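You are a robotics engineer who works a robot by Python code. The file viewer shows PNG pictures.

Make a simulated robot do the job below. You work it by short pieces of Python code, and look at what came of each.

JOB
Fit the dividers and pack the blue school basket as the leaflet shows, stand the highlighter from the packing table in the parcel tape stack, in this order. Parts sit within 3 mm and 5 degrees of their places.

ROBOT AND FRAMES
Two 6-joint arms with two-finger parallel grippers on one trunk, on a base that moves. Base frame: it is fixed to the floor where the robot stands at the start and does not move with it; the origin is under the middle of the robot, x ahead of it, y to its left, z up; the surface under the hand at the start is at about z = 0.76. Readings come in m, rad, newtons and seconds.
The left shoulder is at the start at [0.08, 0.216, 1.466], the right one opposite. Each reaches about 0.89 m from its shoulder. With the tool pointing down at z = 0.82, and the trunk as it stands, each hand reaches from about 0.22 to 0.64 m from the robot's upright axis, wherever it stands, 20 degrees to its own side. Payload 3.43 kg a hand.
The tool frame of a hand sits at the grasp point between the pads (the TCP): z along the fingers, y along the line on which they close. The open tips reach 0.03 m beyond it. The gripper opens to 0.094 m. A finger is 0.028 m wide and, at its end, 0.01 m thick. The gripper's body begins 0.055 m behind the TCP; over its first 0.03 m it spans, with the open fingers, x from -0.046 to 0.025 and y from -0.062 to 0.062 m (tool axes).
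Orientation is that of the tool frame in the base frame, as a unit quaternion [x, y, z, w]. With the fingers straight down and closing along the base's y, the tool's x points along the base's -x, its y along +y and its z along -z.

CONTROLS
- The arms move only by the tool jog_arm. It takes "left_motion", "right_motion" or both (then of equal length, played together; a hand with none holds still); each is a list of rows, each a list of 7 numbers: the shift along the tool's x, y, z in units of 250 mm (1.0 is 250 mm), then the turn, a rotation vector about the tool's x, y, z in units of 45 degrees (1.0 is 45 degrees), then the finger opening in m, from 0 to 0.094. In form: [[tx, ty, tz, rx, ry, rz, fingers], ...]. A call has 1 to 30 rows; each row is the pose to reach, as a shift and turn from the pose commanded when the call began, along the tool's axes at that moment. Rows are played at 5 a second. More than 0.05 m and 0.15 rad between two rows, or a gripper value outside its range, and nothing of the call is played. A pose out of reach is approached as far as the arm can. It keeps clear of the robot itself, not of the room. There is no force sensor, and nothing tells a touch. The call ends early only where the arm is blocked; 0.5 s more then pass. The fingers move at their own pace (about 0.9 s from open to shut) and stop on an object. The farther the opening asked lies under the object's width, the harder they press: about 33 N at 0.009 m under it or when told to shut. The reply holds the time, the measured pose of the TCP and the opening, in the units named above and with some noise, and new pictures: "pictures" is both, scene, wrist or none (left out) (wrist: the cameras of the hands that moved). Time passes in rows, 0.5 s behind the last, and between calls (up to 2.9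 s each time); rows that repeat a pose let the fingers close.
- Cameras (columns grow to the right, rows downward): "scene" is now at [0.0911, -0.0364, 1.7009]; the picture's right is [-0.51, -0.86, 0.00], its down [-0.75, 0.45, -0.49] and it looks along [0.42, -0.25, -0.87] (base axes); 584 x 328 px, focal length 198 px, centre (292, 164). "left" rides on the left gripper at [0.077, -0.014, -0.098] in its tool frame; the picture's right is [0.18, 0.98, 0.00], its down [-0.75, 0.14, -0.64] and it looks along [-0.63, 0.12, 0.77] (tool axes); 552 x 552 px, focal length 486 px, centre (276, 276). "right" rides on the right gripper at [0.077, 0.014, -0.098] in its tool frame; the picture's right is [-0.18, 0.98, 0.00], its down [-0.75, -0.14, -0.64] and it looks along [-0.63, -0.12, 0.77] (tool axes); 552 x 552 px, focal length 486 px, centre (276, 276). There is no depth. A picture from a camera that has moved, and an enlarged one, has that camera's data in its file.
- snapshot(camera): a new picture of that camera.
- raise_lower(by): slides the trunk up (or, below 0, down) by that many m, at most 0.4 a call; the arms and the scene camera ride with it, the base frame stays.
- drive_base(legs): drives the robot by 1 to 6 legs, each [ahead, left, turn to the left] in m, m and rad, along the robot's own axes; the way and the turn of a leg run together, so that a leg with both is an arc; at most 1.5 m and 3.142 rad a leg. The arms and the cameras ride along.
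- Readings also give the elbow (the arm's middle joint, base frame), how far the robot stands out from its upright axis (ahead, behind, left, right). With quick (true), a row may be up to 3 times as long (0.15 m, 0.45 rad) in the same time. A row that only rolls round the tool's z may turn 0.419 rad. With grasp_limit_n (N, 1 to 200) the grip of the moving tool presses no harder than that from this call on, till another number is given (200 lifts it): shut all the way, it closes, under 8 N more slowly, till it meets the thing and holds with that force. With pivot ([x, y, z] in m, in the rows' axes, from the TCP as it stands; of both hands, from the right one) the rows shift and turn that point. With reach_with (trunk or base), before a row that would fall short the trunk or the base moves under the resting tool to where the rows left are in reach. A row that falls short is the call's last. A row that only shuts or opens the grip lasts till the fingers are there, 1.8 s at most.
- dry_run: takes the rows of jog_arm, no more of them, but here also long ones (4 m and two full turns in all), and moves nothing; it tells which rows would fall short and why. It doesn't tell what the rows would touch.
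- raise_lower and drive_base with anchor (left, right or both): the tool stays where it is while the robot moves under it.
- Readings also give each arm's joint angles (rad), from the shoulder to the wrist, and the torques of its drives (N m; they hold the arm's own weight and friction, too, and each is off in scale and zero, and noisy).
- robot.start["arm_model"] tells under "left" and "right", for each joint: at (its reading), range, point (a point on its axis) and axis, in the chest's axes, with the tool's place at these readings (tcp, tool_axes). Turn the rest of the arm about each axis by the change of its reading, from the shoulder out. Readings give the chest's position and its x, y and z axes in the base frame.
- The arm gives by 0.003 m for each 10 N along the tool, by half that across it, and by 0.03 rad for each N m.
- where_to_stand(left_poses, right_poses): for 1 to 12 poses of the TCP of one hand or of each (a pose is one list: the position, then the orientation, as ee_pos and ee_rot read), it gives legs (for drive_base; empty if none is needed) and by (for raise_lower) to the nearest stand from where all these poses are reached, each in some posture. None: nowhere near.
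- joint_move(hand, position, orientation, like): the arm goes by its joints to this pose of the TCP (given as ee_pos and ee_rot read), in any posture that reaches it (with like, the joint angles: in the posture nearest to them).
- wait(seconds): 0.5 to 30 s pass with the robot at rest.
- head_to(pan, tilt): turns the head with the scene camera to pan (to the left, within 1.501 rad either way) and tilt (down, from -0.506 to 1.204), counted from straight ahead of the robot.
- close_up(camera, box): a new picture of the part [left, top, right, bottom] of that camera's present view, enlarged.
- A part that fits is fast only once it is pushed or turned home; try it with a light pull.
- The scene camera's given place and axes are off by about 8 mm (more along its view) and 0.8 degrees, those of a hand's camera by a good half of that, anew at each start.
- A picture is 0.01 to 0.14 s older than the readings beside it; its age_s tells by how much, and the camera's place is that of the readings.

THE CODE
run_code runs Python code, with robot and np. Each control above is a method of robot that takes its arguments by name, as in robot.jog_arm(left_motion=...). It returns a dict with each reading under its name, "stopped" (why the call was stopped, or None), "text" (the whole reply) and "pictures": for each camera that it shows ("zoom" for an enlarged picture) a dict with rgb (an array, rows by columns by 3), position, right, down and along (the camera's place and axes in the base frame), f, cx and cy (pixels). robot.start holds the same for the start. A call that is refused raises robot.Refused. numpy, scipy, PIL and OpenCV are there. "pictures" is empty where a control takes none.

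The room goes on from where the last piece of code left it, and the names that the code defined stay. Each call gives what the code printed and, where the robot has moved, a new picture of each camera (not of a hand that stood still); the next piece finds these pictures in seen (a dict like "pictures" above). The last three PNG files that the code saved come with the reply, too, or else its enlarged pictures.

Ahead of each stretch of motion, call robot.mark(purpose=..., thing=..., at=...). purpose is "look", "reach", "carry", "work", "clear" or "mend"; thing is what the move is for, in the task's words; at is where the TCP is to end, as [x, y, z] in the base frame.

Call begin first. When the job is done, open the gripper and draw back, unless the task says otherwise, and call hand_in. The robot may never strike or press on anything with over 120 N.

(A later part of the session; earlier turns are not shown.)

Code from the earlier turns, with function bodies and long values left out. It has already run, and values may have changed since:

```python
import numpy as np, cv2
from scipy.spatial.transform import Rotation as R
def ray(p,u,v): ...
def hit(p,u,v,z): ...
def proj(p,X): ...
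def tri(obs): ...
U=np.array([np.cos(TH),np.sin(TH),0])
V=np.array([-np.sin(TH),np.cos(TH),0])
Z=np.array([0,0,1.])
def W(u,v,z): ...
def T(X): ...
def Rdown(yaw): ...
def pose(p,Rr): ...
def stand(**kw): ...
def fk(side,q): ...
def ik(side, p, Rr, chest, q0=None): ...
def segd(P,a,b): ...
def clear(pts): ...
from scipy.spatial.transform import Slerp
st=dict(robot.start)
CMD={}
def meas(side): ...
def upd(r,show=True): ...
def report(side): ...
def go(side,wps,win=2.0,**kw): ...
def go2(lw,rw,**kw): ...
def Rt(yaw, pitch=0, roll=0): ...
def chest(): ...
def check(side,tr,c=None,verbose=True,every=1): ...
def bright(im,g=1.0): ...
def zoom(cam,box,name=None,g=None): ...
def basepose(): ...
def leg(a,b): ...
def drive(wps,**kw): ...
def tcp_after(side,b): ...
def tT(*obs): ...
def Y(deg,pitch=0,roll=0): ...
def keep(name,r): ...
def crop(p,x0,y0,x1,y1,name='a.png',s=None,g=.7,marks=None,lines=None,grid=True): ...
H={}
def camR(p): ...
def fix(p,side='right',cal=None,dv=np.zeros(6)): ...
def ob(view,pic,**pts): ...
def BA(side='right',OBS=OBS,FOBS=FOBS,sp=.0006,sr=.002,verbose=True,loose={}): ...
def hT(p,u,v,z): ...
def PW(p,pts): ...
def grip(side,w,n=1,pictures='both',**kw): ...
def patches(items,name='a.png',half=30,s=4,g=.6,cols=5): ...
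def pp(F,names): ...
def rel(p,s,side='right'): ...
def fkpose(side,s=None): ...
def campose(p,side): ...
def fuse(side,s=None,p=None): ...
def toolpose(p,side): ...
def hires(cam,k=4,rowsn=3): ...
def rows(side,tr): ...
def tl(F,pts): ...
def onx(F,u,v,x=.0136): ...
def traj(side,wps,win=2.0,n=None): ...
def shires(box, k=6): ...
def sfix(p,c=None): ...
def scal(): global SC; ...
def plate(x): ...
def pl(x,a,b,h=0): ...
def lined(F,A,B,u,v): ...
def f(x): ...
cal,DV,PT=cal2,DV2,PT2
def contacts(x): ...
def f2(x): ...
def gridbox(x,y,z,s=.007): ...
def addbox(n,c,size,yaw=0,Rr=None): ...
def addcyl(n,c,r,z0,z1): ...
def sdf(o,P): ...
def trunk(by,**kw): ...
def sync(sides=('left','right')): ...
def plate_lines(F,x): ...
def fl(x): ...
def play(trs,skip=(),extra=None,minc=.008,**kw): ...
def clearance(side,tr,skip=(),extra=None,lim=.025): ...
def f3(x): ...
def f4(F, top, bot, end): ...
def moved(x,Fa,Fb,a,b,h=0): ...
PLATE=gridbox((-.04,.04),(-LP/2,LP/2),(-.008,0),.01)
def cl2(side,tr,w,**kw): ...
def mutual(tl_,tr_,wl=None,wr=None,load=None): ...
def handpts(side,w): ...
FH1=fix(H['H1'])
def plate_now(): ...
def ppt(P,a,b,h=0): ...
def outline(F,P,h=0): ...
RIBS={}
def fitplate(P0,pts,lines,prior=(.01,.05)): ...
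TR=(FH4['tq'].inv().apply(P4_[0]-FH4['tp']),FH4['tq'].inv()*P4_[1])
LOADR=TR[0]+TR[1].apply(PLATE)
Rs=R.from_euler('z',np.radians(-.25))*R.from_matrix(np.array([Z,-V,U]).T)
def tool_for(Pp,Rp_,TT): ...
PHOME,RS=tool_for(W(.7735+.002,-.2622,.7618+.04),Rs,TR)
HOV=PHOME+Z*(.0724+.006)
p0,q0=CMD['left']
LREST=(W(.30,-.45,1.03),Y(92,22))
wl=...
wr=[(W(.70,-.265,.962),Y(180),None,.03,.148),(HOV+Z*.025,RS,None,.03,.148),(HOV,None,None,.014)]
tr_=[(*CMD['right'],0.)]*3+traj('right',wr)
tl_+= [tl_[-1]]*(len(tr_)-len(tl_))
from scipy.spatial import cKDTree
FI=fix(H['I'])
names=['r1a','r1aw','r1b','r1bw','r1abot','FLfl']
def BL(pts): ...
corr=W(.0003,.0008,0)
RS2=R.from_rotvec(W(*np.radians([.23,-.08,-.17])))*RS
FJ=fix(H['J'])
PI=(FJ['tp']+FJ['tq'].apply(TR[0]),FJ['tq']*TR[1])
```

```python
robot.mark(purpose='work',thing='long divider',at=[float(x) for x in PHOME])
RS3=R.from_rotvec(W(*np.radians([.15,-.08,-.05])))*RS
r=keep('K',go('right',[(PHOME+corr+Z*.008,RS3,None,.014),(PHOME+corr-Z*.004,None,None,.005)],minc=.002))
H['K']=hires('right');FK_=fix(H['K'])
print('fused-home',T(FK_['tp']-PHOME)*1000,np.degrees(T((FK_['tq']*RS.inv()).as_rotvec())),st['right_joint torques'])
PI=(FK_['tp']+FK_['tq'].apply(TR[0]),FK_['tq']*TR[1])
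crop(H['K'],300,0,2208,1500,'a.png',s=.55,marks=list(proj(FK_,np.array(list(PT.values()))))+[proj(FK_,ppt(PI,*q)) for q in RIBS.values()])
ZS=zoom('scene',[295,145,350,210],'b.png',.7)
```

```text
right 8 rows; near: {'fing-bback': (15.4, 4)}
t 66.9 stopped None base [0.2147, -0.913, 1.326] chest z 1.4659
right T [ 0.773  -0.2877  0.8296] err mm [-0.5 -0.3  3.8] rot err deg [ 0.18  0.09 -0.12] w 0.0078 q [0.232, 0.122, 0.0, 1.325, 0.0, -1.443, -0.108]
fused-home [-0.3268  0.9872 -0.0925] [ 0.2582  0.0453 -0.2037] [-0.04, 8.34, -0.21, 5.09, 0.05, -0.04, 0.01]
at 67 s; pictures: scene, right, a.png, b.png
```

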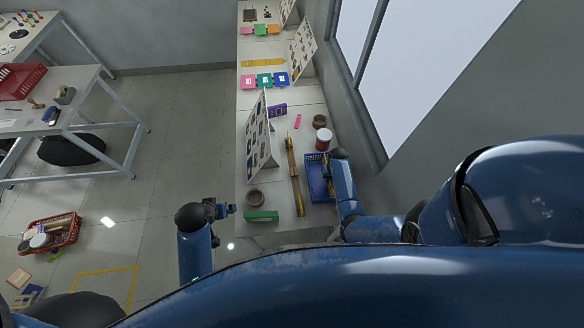

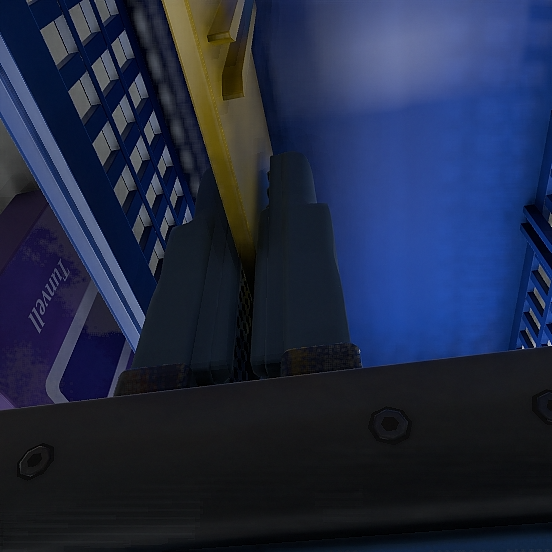

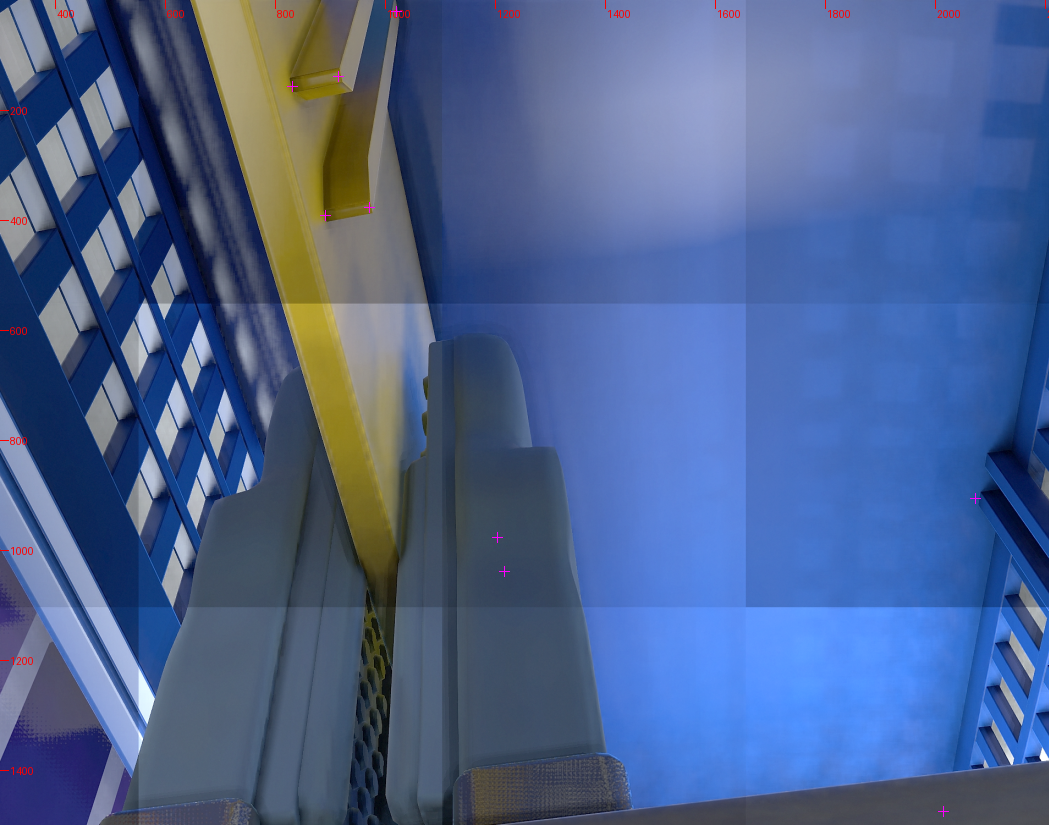

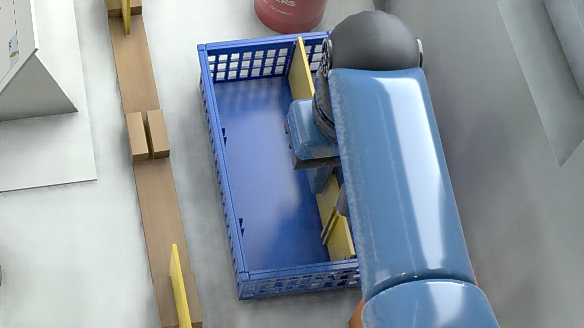

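```python
r=keep('K2',go('right',[(PHOME+corr+Z*.004,None,None,.005)],win=1,minc=.002))
H['K2']=hires('right');FK2=fix(H['K2'])
print('fused-home',T(FK2['tp']-PHOME)*1000,np.degrees(T((FK2['tq']*RS.inv()).as_rotvec())),st['right_joint torques'])
patches([('K',H['K'],2095,860),('K2',H['K2'],2095,860),('K',H['K'],480,700),('K2',H['K2'],480,700)],'a.png',half=75,s=2,cols=4,g=.6)
print(proj(FK_,PT['r1abot']),proj(FK2,PT['r1abot']))
```

```text
right 3 rows; near: {'fing-bback': (15.4, 0)}
t 67.9 stopped None base [0.2147, -0.913, 1.326] chest z 1.4658
right T [ 0.7742 -0.2883  0.8344] err mm [ 0.6 -0.9  0.6] rot err deg [-0.    0.22 -0.12] w 0.0078 q [0.234, 0.115, 0.0, 1.349, 0.0, -1.461, -0.11]
fused-home [0.9227 0.2438 4.5288] [ 0.1824  0.0829 -0.2009] [-0.22, 11.38, -0.15, 6.78, -0.06, -0.06, 0.03]
[2074.2127  906.1866] [2068.3232  885.5529]
at 68 s; pictures: scene, right, a.png
```

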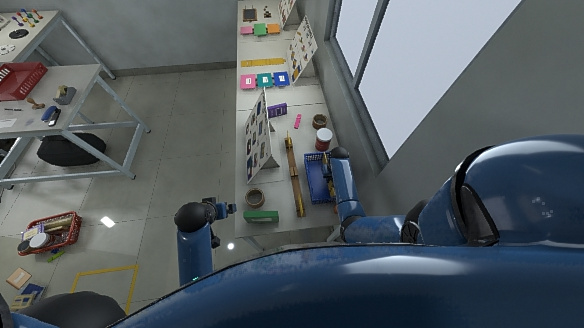

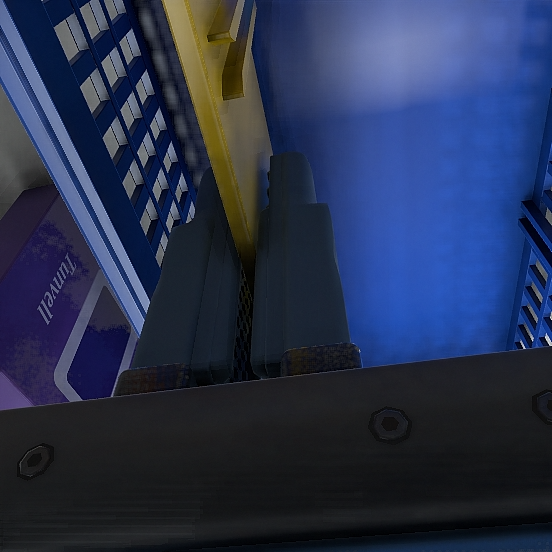

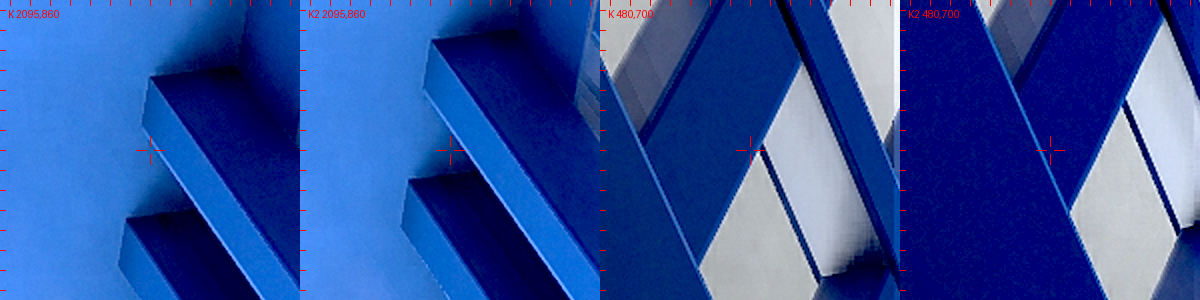

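```python
tr_=traj('right',[(PHOME+corr-Z*.012,None,None,.005)],win=1)
r=keep('K3',play({'right':tr_},minc=.002))
H['K3']=hires('right');FK3=fix(H['K3'])
print('fused-home',T(FK3['tp']-PHOME)*1000,np.degrees(T((FK3['tq']*RS.inv()).as_rotvec())),st['right_joint torques'])
patches([('K',H['K'],2095,860),('K3',H['K3'],2095,860),('K',H['K'],900,260),('K3',H['K3'],900,260)],'a.png',half=150,s=1,cols=4,g=.6)
print(proj(FK_,PT['r1abot']),proj(FK3,PT['r1abot']))
```

```text
right 5 rows; near: {'fing-bback': (15.4, 0), 'body-orange': (21.3, 4)}
t 69.1 stopped None base [0.2147, -0.9131, 1.324] chest z 1.4653
right T [ 0.7733 -0.2881  0.8292] err mm [-0.2 -0.7 11.4] rot err deg [ 0.5   0.15 -0.28] w 0.008 q [0.234, 0.124, 0.0, 1.314, 0.0, -1.431, -0.11]
fused-home [ 0.1896 -0.0093 -1.1107] [ 0.5864 -0.0018 -0.2486] [-0.32, 4.85, -0.14, 1.03, 0.3, 1.05, -0.03]
[2074.2127  906.1866] [2082.8615  913.9534]
at 69 s; pictures: scene, right, a.png
```

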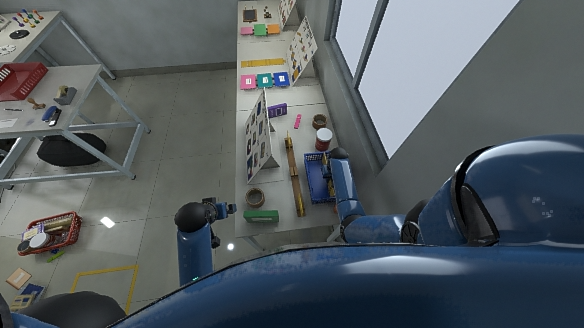

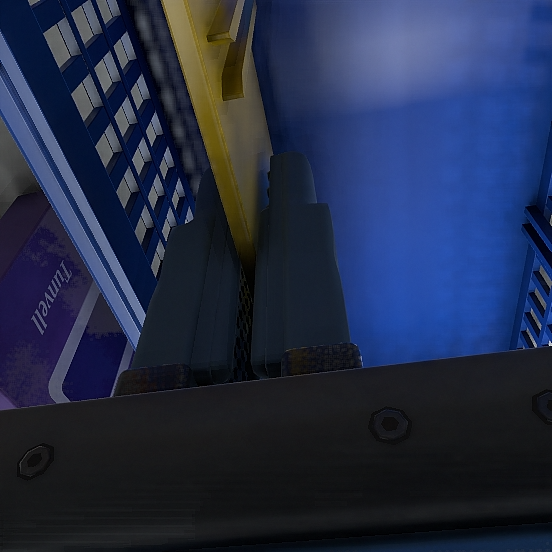

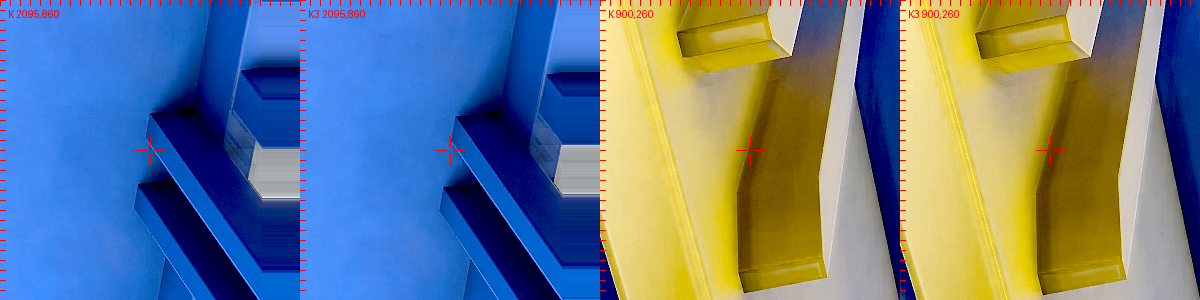

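```python
r=keep('K4',go('right',[(PHOME+corr+Z*.003,None,None,.006)],win=1,minc=.002))
H['K4']=hires('right');FK4=fix(H['K4'])
print('fused-home',T(FK4['tp']-PHOME)*1000,np.degrees(T((FK4['tq']*RS.inv()).as_rotvec())),st['right_joint torques'])
patches([('K',H['K'],2095,860),('K4',H['K4'],2095,860),('K',H['K'],480,700),('K4',H['K4'],480,700)],'a.png',half=75,s=2,cols=4,g=.6)
print(proj(FK_,PT['r1abot']),proj(FK4,PT['r1abot']))
```

```text
right 4 rows; near: {'fing-bback': (15.4, 0), 'body-orange': (22.4, 0)}
t 70.2 stopped None base [0.2147, -0.9129, 1.326] chest z 1.4645
right T [ 0.7738 -0.2888  0.8343] err mm [ 0.3 -1.4  1.5] rot err deg [ 0.02  0.06 -0.12] w 0.008 q [0.234, 0.117, 0.0, 1.346, 0.0, -1.459, -0.108]
fused-home [ 0.7574 -0.0851  4.0388] [ 0.2056  0.0427 -0.2593] [-0.08, 11.4, -0.13, 6.91, -0.05, -0.05, 0.01]
[2074.2127  906.1866] [2069.4603  890.1692]
at 70 s; pictures: scene, right, a.png
```

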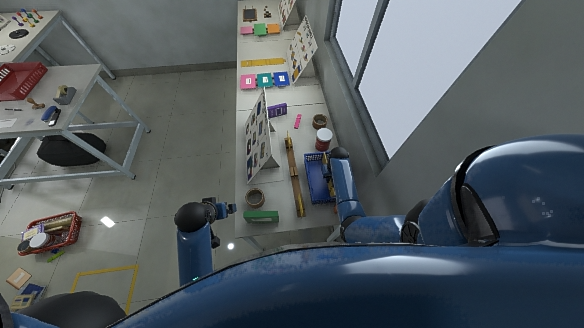

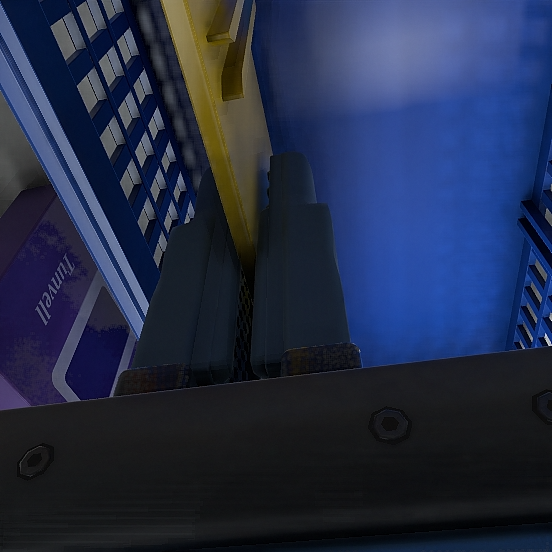

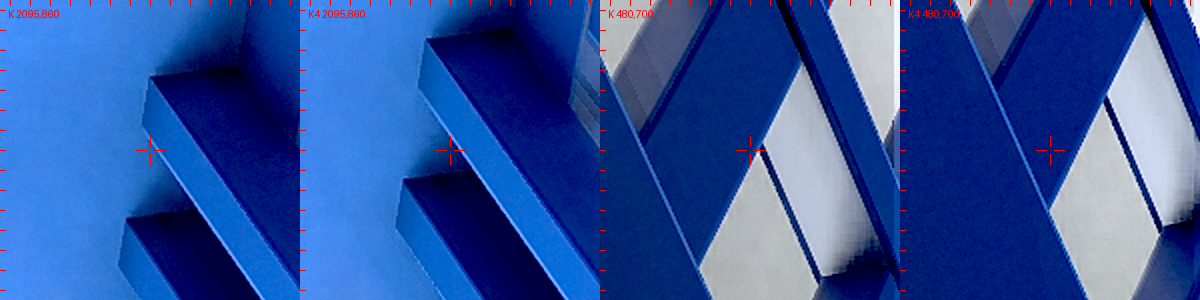

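```python
SH=shires([238,84,335,240]);SHf=sfix(SH)
crop(H['H1'],1080,840,1560,1460,'a.png');crop(SH,330,630,450,820,'b.png');crop(SH,260,260,360,420,'c.png')
```

```text
at 70 s; pictures: a.png, b.png, c.png
```

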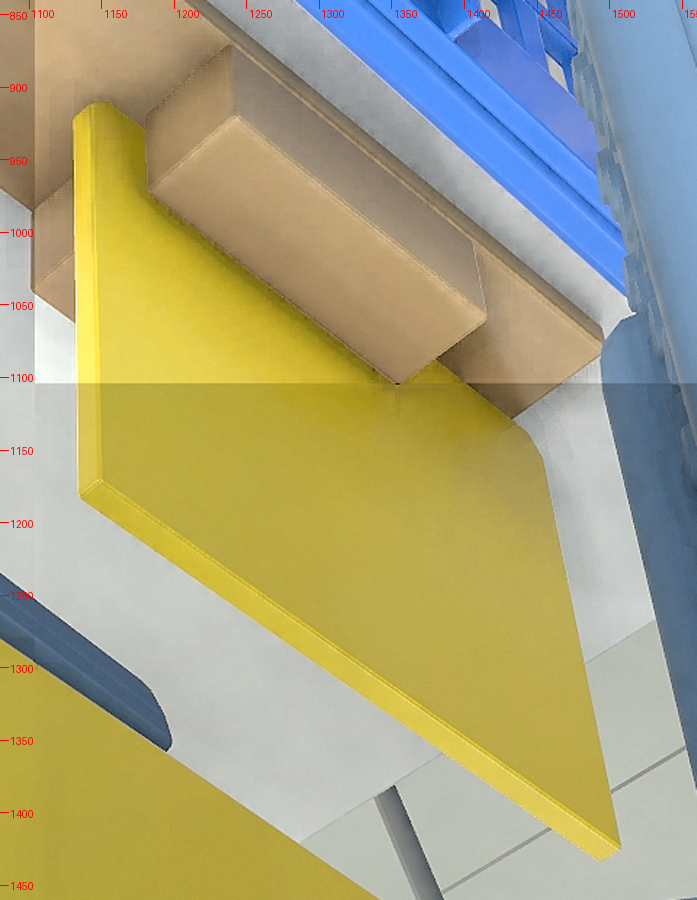

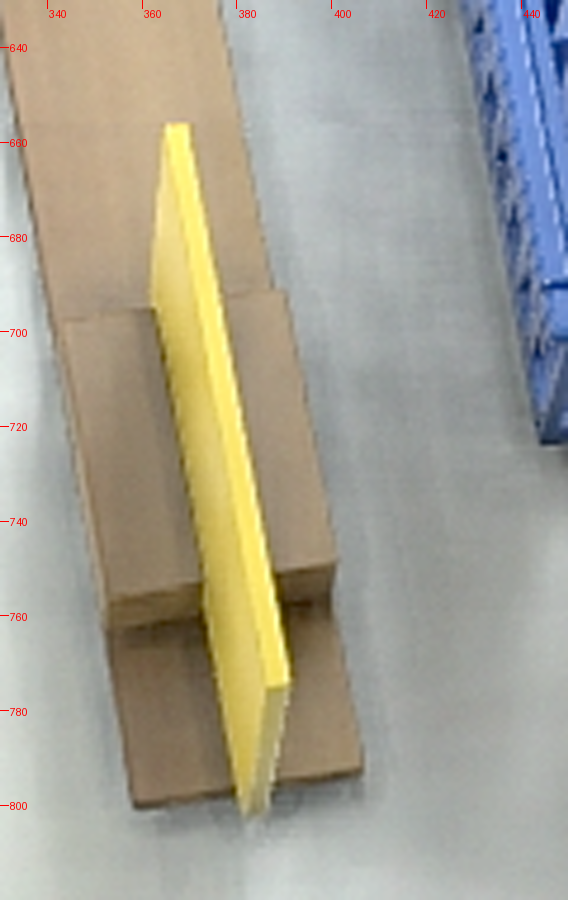

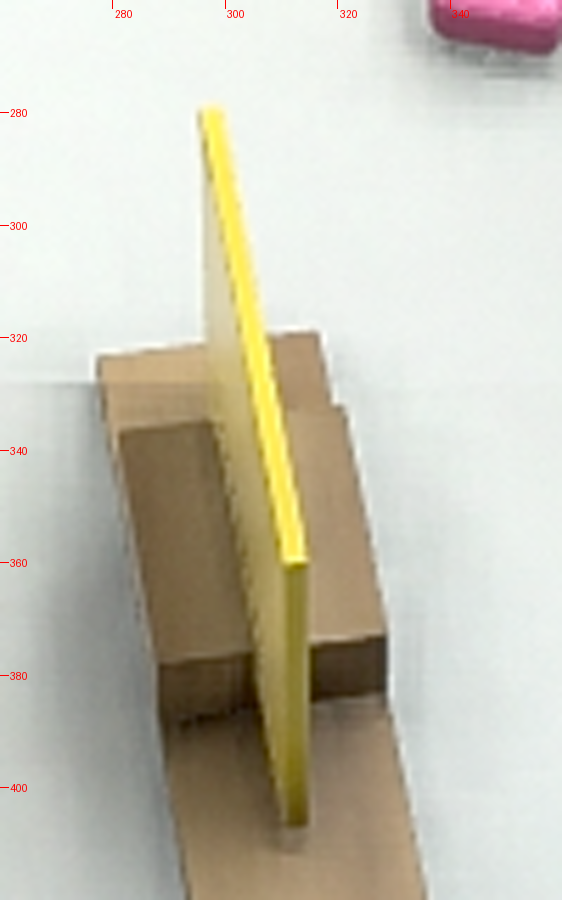

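```python
sa1=tT((FH1,1142,1176),(SHf,367.3,656));sa2=tT((FH1,1501,1428),(SHf,388.8,774.5))
for zz in (.8445,): 
    print(hT(FH1,1142,1176,zz),hT(FH1,1501,1428,zz),hT(SHf,367.3,656,zz),hT(SHf,388.8,774.5,zz),'B',hT(SHf,297.5,279,zz),hT(SHf,312.5,360,zz))
print('A bottom corners',hT(FH1,1155,909,.7653),hT(FH1,1443,1137,.7653))
```

```text
[ 0.6095 -0.3527  0.8443] [[-0.6, 0.1], [0.1, 0.1]]
[ 0.6111 -0.4469  0.8442] [[-0.9, 0.2], [0.2, 0.1]]
[ 0.6097 -0.3527  0.8445] [ 0.6115 -0.4467  0.8445] [ 0.6094 -0.3527  0.8445] [ 0.6109 -0.4469  0.8445] B [0.6017 0.0269 0.8445] [ 0.6036 -0.0671  0.8445]
A bottom corners [ 0.6119 -0.3556  0.7653] [ 0.6135 -0.4434  0.7653]
at 70 s; pictures: none, as the robot has not moved
```

```python
addbox('long',(.7735,-.2622,.802),(.004,.242,.08),-.25)
addbox('shortA',(.6103,-.3998,.805),(.004,.094,.08),1);addbox('shortB',(.6027,-.02,.805),(.004,.094,.08),1.2);addbox('hbase',(.6065,-.2,.7623),(.038,.47,.006),1.1)
robot.mark(purpose='work',thing='long divider',at=[float(x) for x in PHOME])
Pd=PHOME+corr-Z*.002
r=play({'right':[(Pd+Z*.002,RS3,0.),(Pd,RS3,0.),(Pd,RS3,0.)]},skip=('long',),pictures=None)
robot.mark(purpose='clear',thing='long divider',at=[float(x) for x in PHOME+Z*.075])
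r=play({'right':[(Pd,RS3,.02)]+[(Pd+Z*d,RS3,.02) for d in (.004,.016,.036,.058,.072)]},skip=('long',),pictures='wrist')
keep('K5',r);H['K5']=hires('right');FK5=fix(H['K5'])
PL=(W(.7735+.002,-.2622,.7618+.0398),Rs)
crop(H['K5'],300,0,2208,1500,'a.png',s=.55,marks=list(proj(FK5,np.array(list(PT.values()))))+[proj(FK5,ppt(PL,*q)) for q in RIBS.values()],lines=[proj(FK5,np.array([ppt(PL,.04,b,h) for b in (.09,-.1)])) for h in (0,-.004)])
GA=W(.6103,-.3998,.8323)
robot.mark(purpose='reach',thing='short divider',at=[float(x) for x in GA])
tr_=traj('right',[(W(.74,-.31,.915),None,None,.035),(GA+Z*.075,Y(91),None,.04),(GA,None,None,.02)])
r=keep('SA',play({'right':tr_+[(GA,Y(91),0.)]*2},skip=('fing-shortA',)))
H['SA']=hires('right');FSA=fix(H['SA']);print(T(FSA['tp']),np.degrees(T((FSA['tq']*Y(91).inv()).as_rotvec())))
crop(H['SA'],500,0,1600,1300,'b.png',s=.7)
ZS=zoom('scene',[285,140,355,225],'c.png',.7)
```

```text
right 3 rows; near: {'fing-bback': (15.4, 0)}
t 70.9 stopped None base [0.2147, -0.913, 1.326] chest z 1.4646
right T [ 0.7725 -0.2885  0.8291] err mm [-1.  -1.1  1.3] rot err deg [ 0.34  0.12 -0.28] w 0.008 q [0.234, 0.119, 0.0, 1.328, 0.0, -1.438, -0.11]
right 6 rows; near: {'fing-bback': (5.4, 0)}
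Traceback (most recent call last):
  File "code73", line 8, in <module>
    r=play({'right':[(Pd,RS3,.02)]+[(Pd+Z*d,RS3,.02) for d in (.004,.016,.036,.058,.072)]},skip=('long',),pictures='wrist')
  File "code50", line 6, in play
    if not kw.get('dry') and b<minc: raise RuntimeError('too close, nothing moved')
                                     ^^^^^^^^^^^^^^^^^^^^^^^^^^^^^^^^^^^^^^^^^^^^^^
RuntimeError: too close, nothing moved
at 71 s; pictures: scene, right
```

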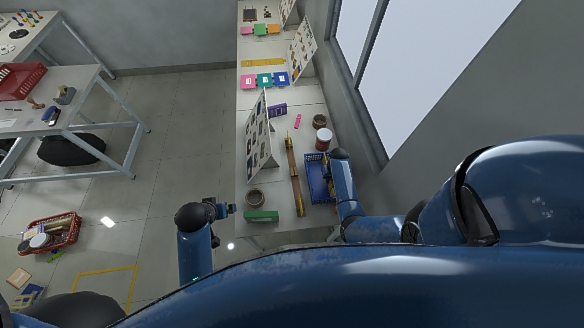

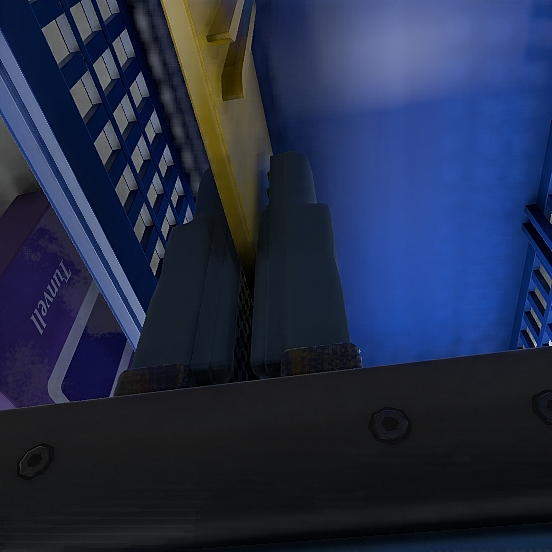

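```python
r=play({'right':[(Pd,RS3,.02)]+[(Pd+Z*d,RS3,.02) for d in (.004,.016,.036,.058,.072)]},skip=('long',),pictures='wrist',minc=.004)
keep('K5',r);H['K5']=hires('right');FK5=fix(H['K5'])
PL=(W(.7735+.002,-.2622,.7618+.0398),Rs)
crop(H['K5'],300,0,2208,1500,'a.png',s=.55,marks=list(proj(FK5,np.array(list(PT.values()))))+[proj(FK5,ppt(PL,*q)) for q in RIBS.values()],lines=[proj(FK5,np.array([ppt(PL,.04,b,h) for b in (.09,-.1)])) for h in (0,-.004)])
GA=W(.6103,-.3998,.8323)
robot.mark(purpose='reach',thing='short divider',at=[float(x) for x in GA])
tr_=traj('right',[(W(.74,-.31,.915),None,None,.035),(GA+Z*.075,Y(91),None,.04),(GA,None,None,.02)])
r=keep('SA',play({'right':tr_+[(GA,Y(91),0.)]*2},skip=('fing-shortA',)))
H['SA']=hires('right');FSA=fix(H['SA']);print(T(FSA['tp']),np.degrees(T((FSA['tq']*Y(91).inv()).as_rotvec())))
crop(H['SA'],500,0,1600,1300,'b.png',s=.7)
ZS=zoom('scene',[285,140,355,225],'c.png',.7)
```

```text
right 6 rows; near: {'fing-bback': (5.4, 0)}
t 73.0 stopped None base [0.2147, -0.913, 1.326] chest z 1.4646
right T [ 0.7729 -0.2878  0.8996] err mm [-0.6 -0.4 -0.2] rot err deg [-0.16  0.19 -0.19] w 0.0197 q [0.232, 0.096, 0.0, 1.58, 0.0, -1.676, -0.106]
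right 13 rows; near: {}
t 76.6 stopped None base [0.2147, -0.913, 1.326] chest z 1.4646
right T [ 0.6099 -0.4016  0.8336] err mm [-0.4 -1.8  1.3] rot err deg [-0.28  0.19 -0.25] w 0.0075 q [-0.286, -0.14, 0.0, 1.628, 0.005, -1.491, 0.387]
[ 0.6102 -0.4021  0.8331] [-0.2312  0.1947 -0.2439]
at 77 s; pictures: scene, right, a.png, b.png, c.png
```

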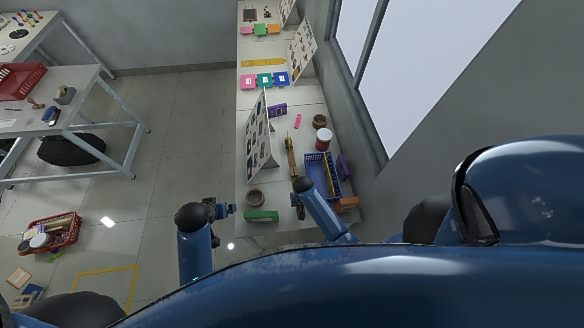

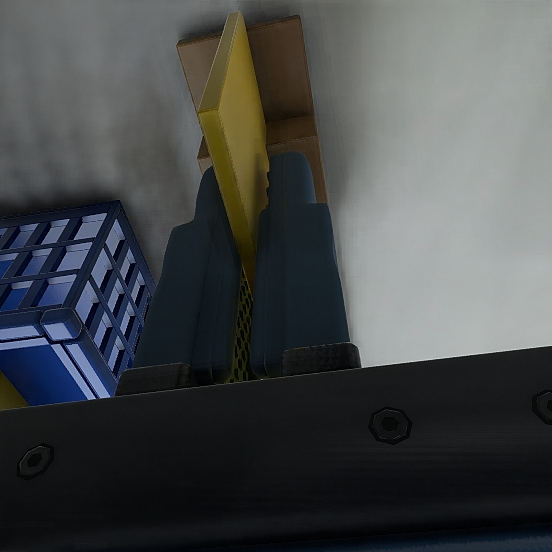

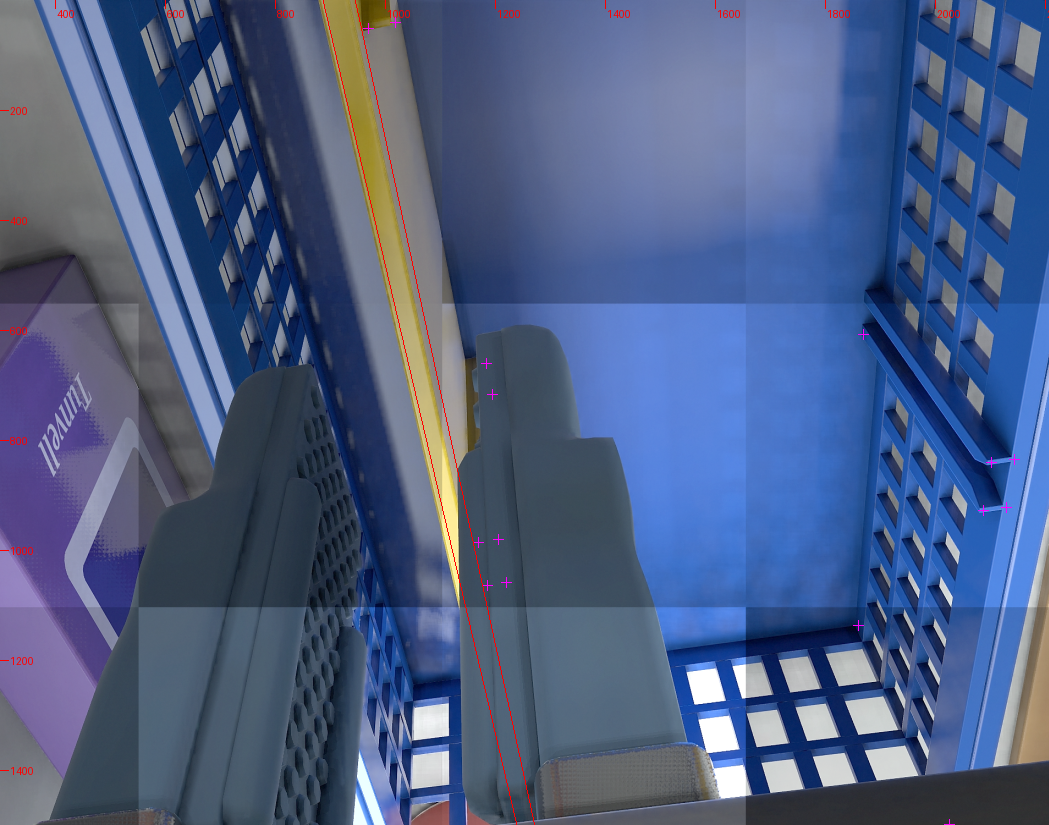

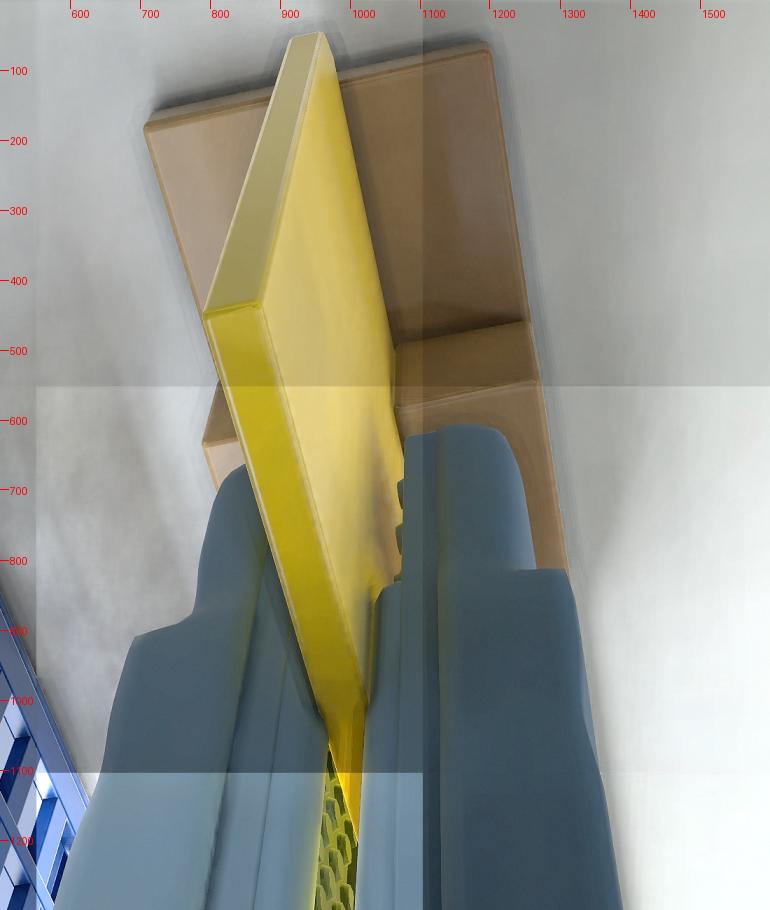

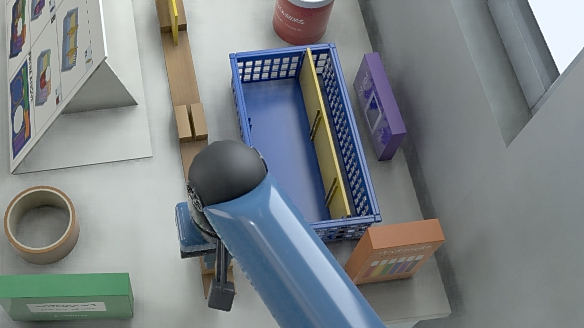

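```python
def intool(F,X): return F['tq'].inv().apply(X-F['tp'])
def ony(F,u,v,y=0):
    o,d=ray(F,u,v);o=intool(F,o);d=F['tq'].inv().apply(d);return (o+d*(y-o[1])/d[1])*1000
print('top near corner',intool(FSA,hit(FSA,832,443,.8443))*1000,T(hit(FSA,832,443,.8443)),'bottom',intool(FSA,hit(FSA,934,48,.7683))*1000,T(hit(FSA,934,48,.7683)))
LS=.0942
def short_inhand(F,top,bot):
    a=intool(F,hit(F,*top,.8443));b=intool(F,hit(F,*bot,.7683))
    up=F['tq'].inv().apply(Z);ya=np.array([0,1.,0]);ya-=up*(ya@up);ya/=np.linalg.norm(ya);al=np.cross(ya,-up)
    e=(a+b)/2;e=e-up*((e@up)-(a@up))       # near end, top
    c=e-al*LS/2-up*.0395;c[1]=(a[1]+b[1])/2
    return c,R.from_matrix(np.array([al,ya,-up]).T)   # axes like the tool's
TS=short_inhand(FSA,(832,443),(934,48));print(TS[0]*1000,np.degrees(TS[1].as_rotvec()))
SHORT=gridbox((-LS/2,LS/2),(-.002,.002),(-.0395,.0395),.008);LOADR=TS[0]+TS[1].apply(SHORT)
PHOME,RS=tool_for(W(.7236,-.3366,.7618+.0395),Y(179.75),TS);print(T(PHOME))
HOV=PHOME+Z*.086
robot.mark(purpose='carry',thing='short divider',at=[float(x) for x in PHOME])
p0=CMD['right'][0]
wr=[(p0+Z*.035,None,None,.014),(p0+Z*.095,Y(105),None,.03,.145),(HOV+Z*.012,RS,None,.03,.145),(HOV,None,None,.012)]
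r=keep('SA2',go('right',wr,extra=LOADR,skip=('shortA','load-hbase','load-table'),minc=.004))
H['SA2']=hires('right');F=FSA2=fix(H['SA2'])
print('fused-cmd',T(F['tp']-HOV)*1000,np.degrees(T((F['tq']*RS.inv()).as_rotvec())))
crop(H['SA2'],0,0,2208,1656,'a.png',s=.55,marks=list(proj(F,np.array(list(PT.values()))))+[proj(F,ppt(PL,*q)) for q in RIBS.values()]+[(832,443),(934,48)])
names=['r1a','r1aw','r1b','r1bw','r1abot','FRtop'];patches(pp(F,names),'b.png',cols=6,half=25,g=.5)
```

```text
top near corner [ 43.6602  -0.179  -11.0084] [ 0.611  -0.4457  0.8443] bottom [43.9981 -0.7292 64.9921] [ 0.6113 -0.4464  0.7683]
[-3.2765 -0.4541 28.3043] [ 0.1983 -0.2282  0.0004]
[ 0.7268 -0.337   0.8296]
right 17 rows; near: {'load-long': (5.8, 16), 'load-bfront': (13.3, 16)}
t 80.5 stopped None base [0.2147, -0.913, 1.326] chest z 1.4646
right T [ 0.7267 -0.3394  0.9168] err mm [-0.1 -2.4  1.2] rot err deg [-0.16  0.28 -0.08] w 0.0075 q [0.115, -0.045, 0.0, 1.792, 0.002, -1.756, -1.567]
fused-cmd [ 0.5941 -2.2885  0.3449] [-0.2504  0.3296 -0.0402]
at 80 s; pictures: scene, right, a.png, b.png
```

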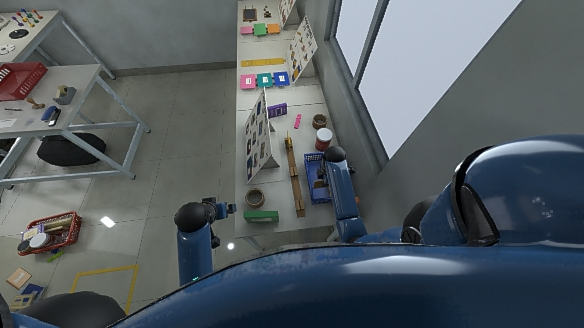

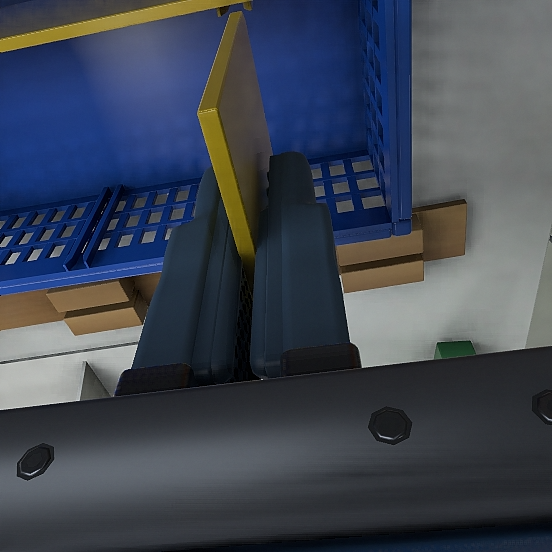

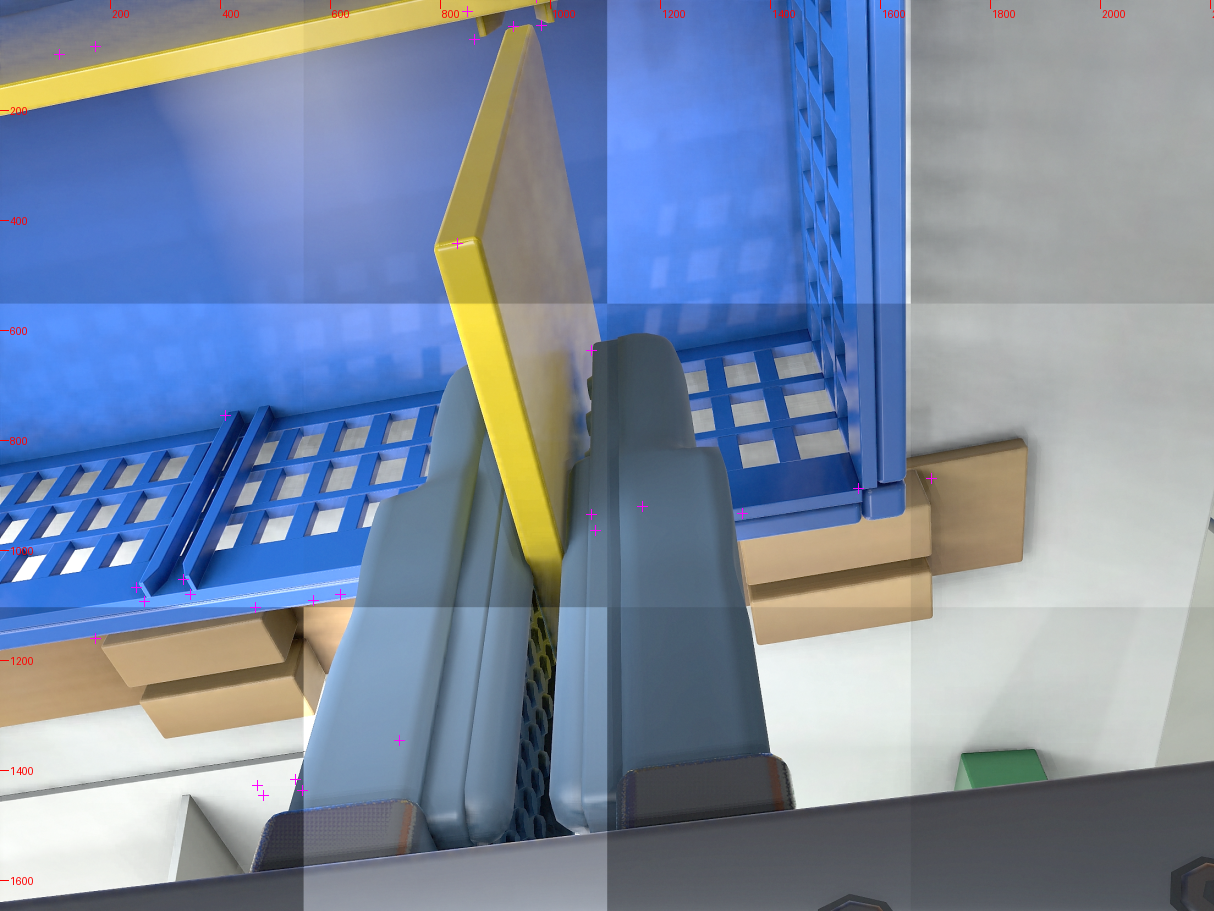

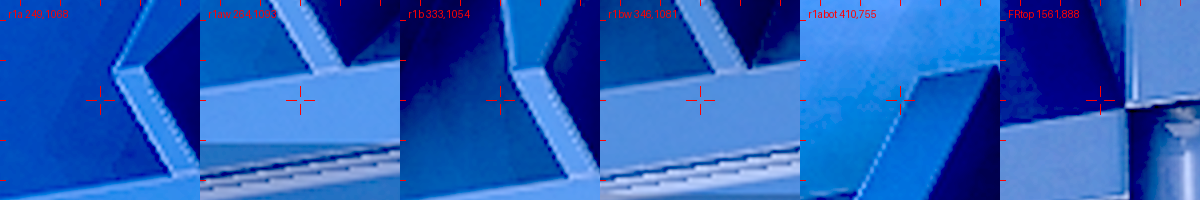

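```python
corr=W(0,.0017,0);RS2=R.from_rotvec(W(*np.radians([.2,-.25,.1])))*RS
r=keep('SA3',go('right',[(HOV+corr-Z*.004,RS2,None,.004),(HOV+corr-Z*.036,None,None,.009)],minc=.002))
H['SA3']=hires('right');F=FSA3=fix(H['SA3'])
print('fused-hov',T(F['tp']-HOV)*1000,np.degrees(T((F['tq']*RS.inv()).as_rotvec())),st['right_joint torques'])
crop(H['SA3'],0,0,2208,1656,'a.png',s=.55,marks=list(proj(F,np.array(list(PT.values()))))+[proj(F,ppt(PL,*q)) for q in RIBS.values()]+[(832,443),(934,48)])
ZS=zoom('scene',[295,145,350,210],'b.png',.7)
```

```text
right 7 rows; near: {}
t 82.2 stopped None base [0.2147, -0.913, 1.326] chest z 1.4646
right T [ 0.7248 -0.3353  0.8795] err mm [-1.9 -0.  -0.1] rot err deg [-0.05  0.12 -0.04] w 0.0075 q [0.106, -0.042, 0.0, 1.676, -0.009, -1.634, -1.559]
fused-hov [ -0.723    1.2644 -36.117 ] [ 0.206  -0.2308  0.0143] [0.16, 8.48, -0.17, 6.96, -0.06, 0.04, -0.02]
at 82 s; pictures: scene, right, a.png, b.png
```

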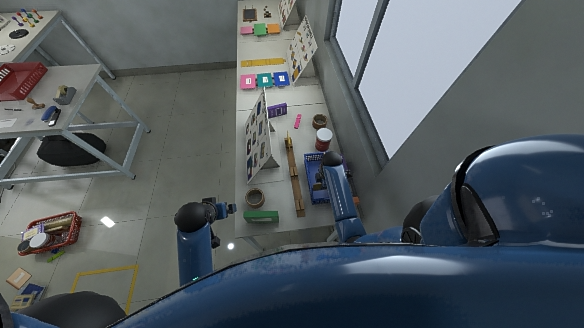

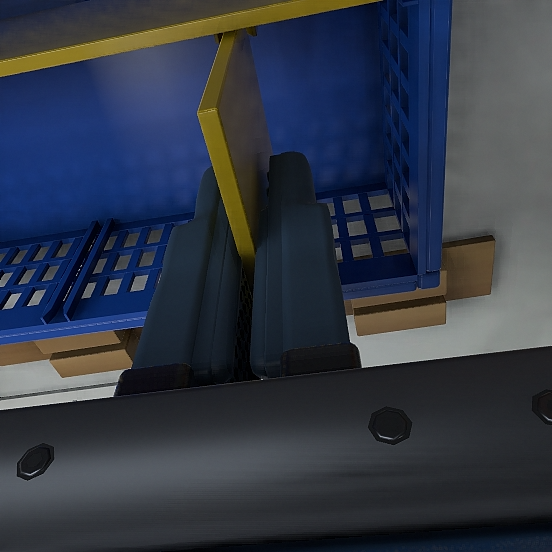

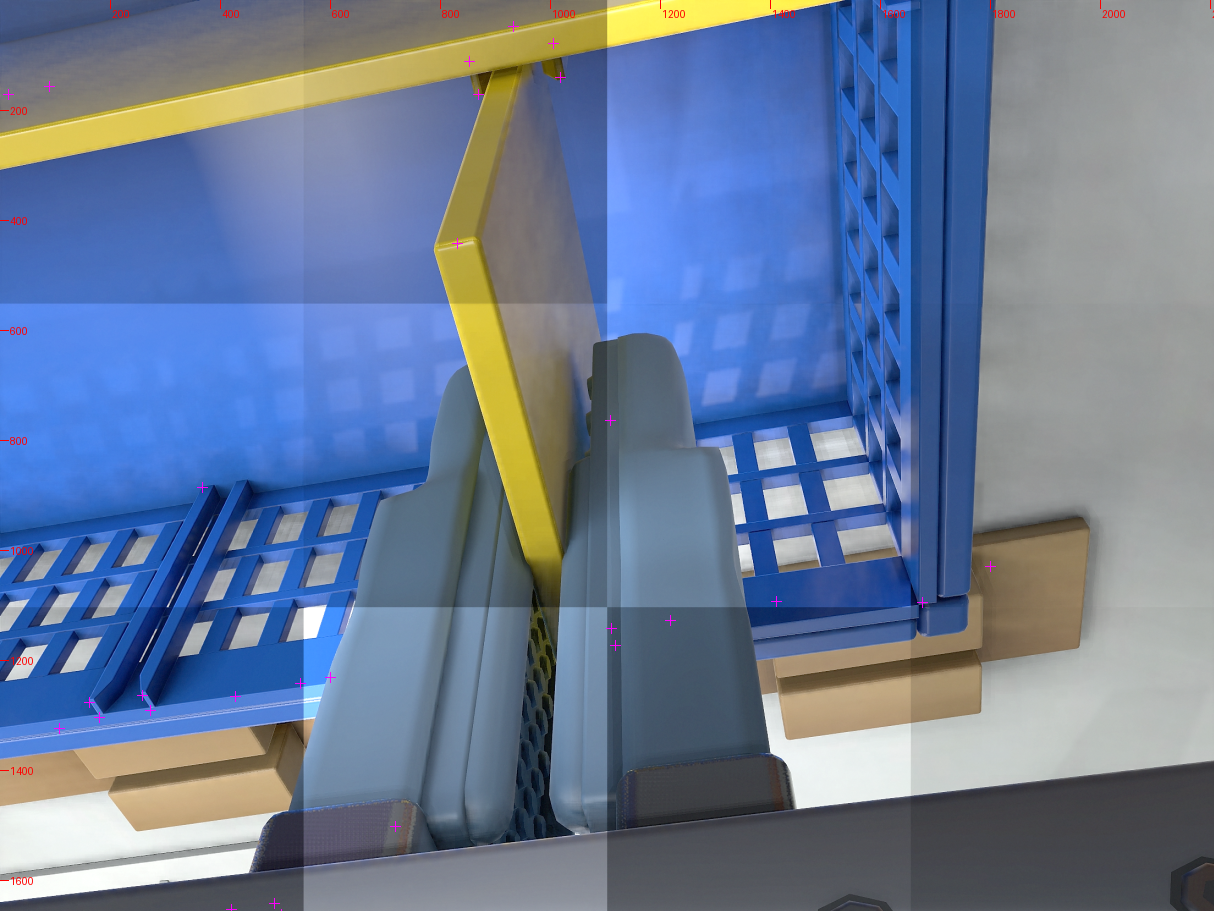

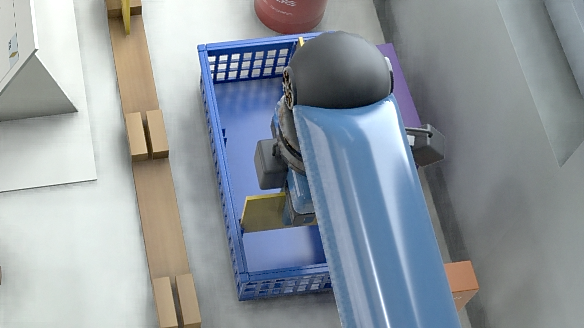

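```python
robot.mark(purpose='work',thing='short divider',at=[float(x) for x in PHOME])
corr=W(.0003,.0012,0)
r=keep('SA4',go('right',[(PHOME+corr+Z*.008,None,None,.014),(PHOME+corr-Z*.009,None,None,.006)],minc=.002))
H['SA4']=hires('right');F=fix(H['SA4'])
print('fused-home',T(F['tp']-PHOME)*1000,np.degrees(T((F['tq']*RS.inv()).as_rotvec())),st['right_joint torques'])
crop(H['SA4'],0,0,2208,1656,'a.png',s=.5,marks=list(proj(F,np.array(list(PT.values()))))+[proj(F,ppt(PL,*q)) for q in RIBS.values()]+[(832,443),(934,48)])
r=keep('SA5',go('right',[(PHOME+corr+Z*.003,None,None,.006)],win=1,minc=.002))
H['SA5']=hires('right');F=fix(H['SA5'])
print('fused-home',T(F['tp']-PHOME)*1000,st['right_joint torques'])
patches([('press',H['SA4'],830,400),('pull',H['SA5'],830,400)],'b.png',half=150,s=2,cols=2,g=.8)
```

```text
right 8 rows; near: {'body-orange': (20.5, 5)}
t 84.0 stopped None base [0.2147, -0.9131, 1.326] chest z 1.4669
right T [ 0.7252 -0.3363  0.8296] err mm [-1.9 -0.6  9. ] rot err deg [ 0.42  0.09 -0.15] w 0.0075 q [0.108, -0.023, 0.0, 1.492, -0.007, -1.466, -1.559]
fused-home [-1.5805  0.3247  0.7091] [ 0.5523 -0.2025 -0.0269] [0.11, 2.53, -0.1, 0.38, -0.04, 0.48, -0.03]
right 3 rows; near: {'body-orange': (20.5, 0)}
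t 85.1 stopped None base [0.2147, -0.913, 1.326] chest z 1.4656
right T [ 0.7269 -0.3366  0.8334] err mm [-0.2 -0.8  0.8] rot err deg [ 0.1  -0.09 -0.15] w 0.0075 q [0.108, -0.028, 0.0, 1.515, -0.009, -1.485, -1.559]
fused-home [-0.0876  0.0887  4.3635] [0.55, 7.63, -0.2, 6.78, -0.09, -0.14, -0.08]
at 85 s; pictures: scene, right, a.png, b.png
```

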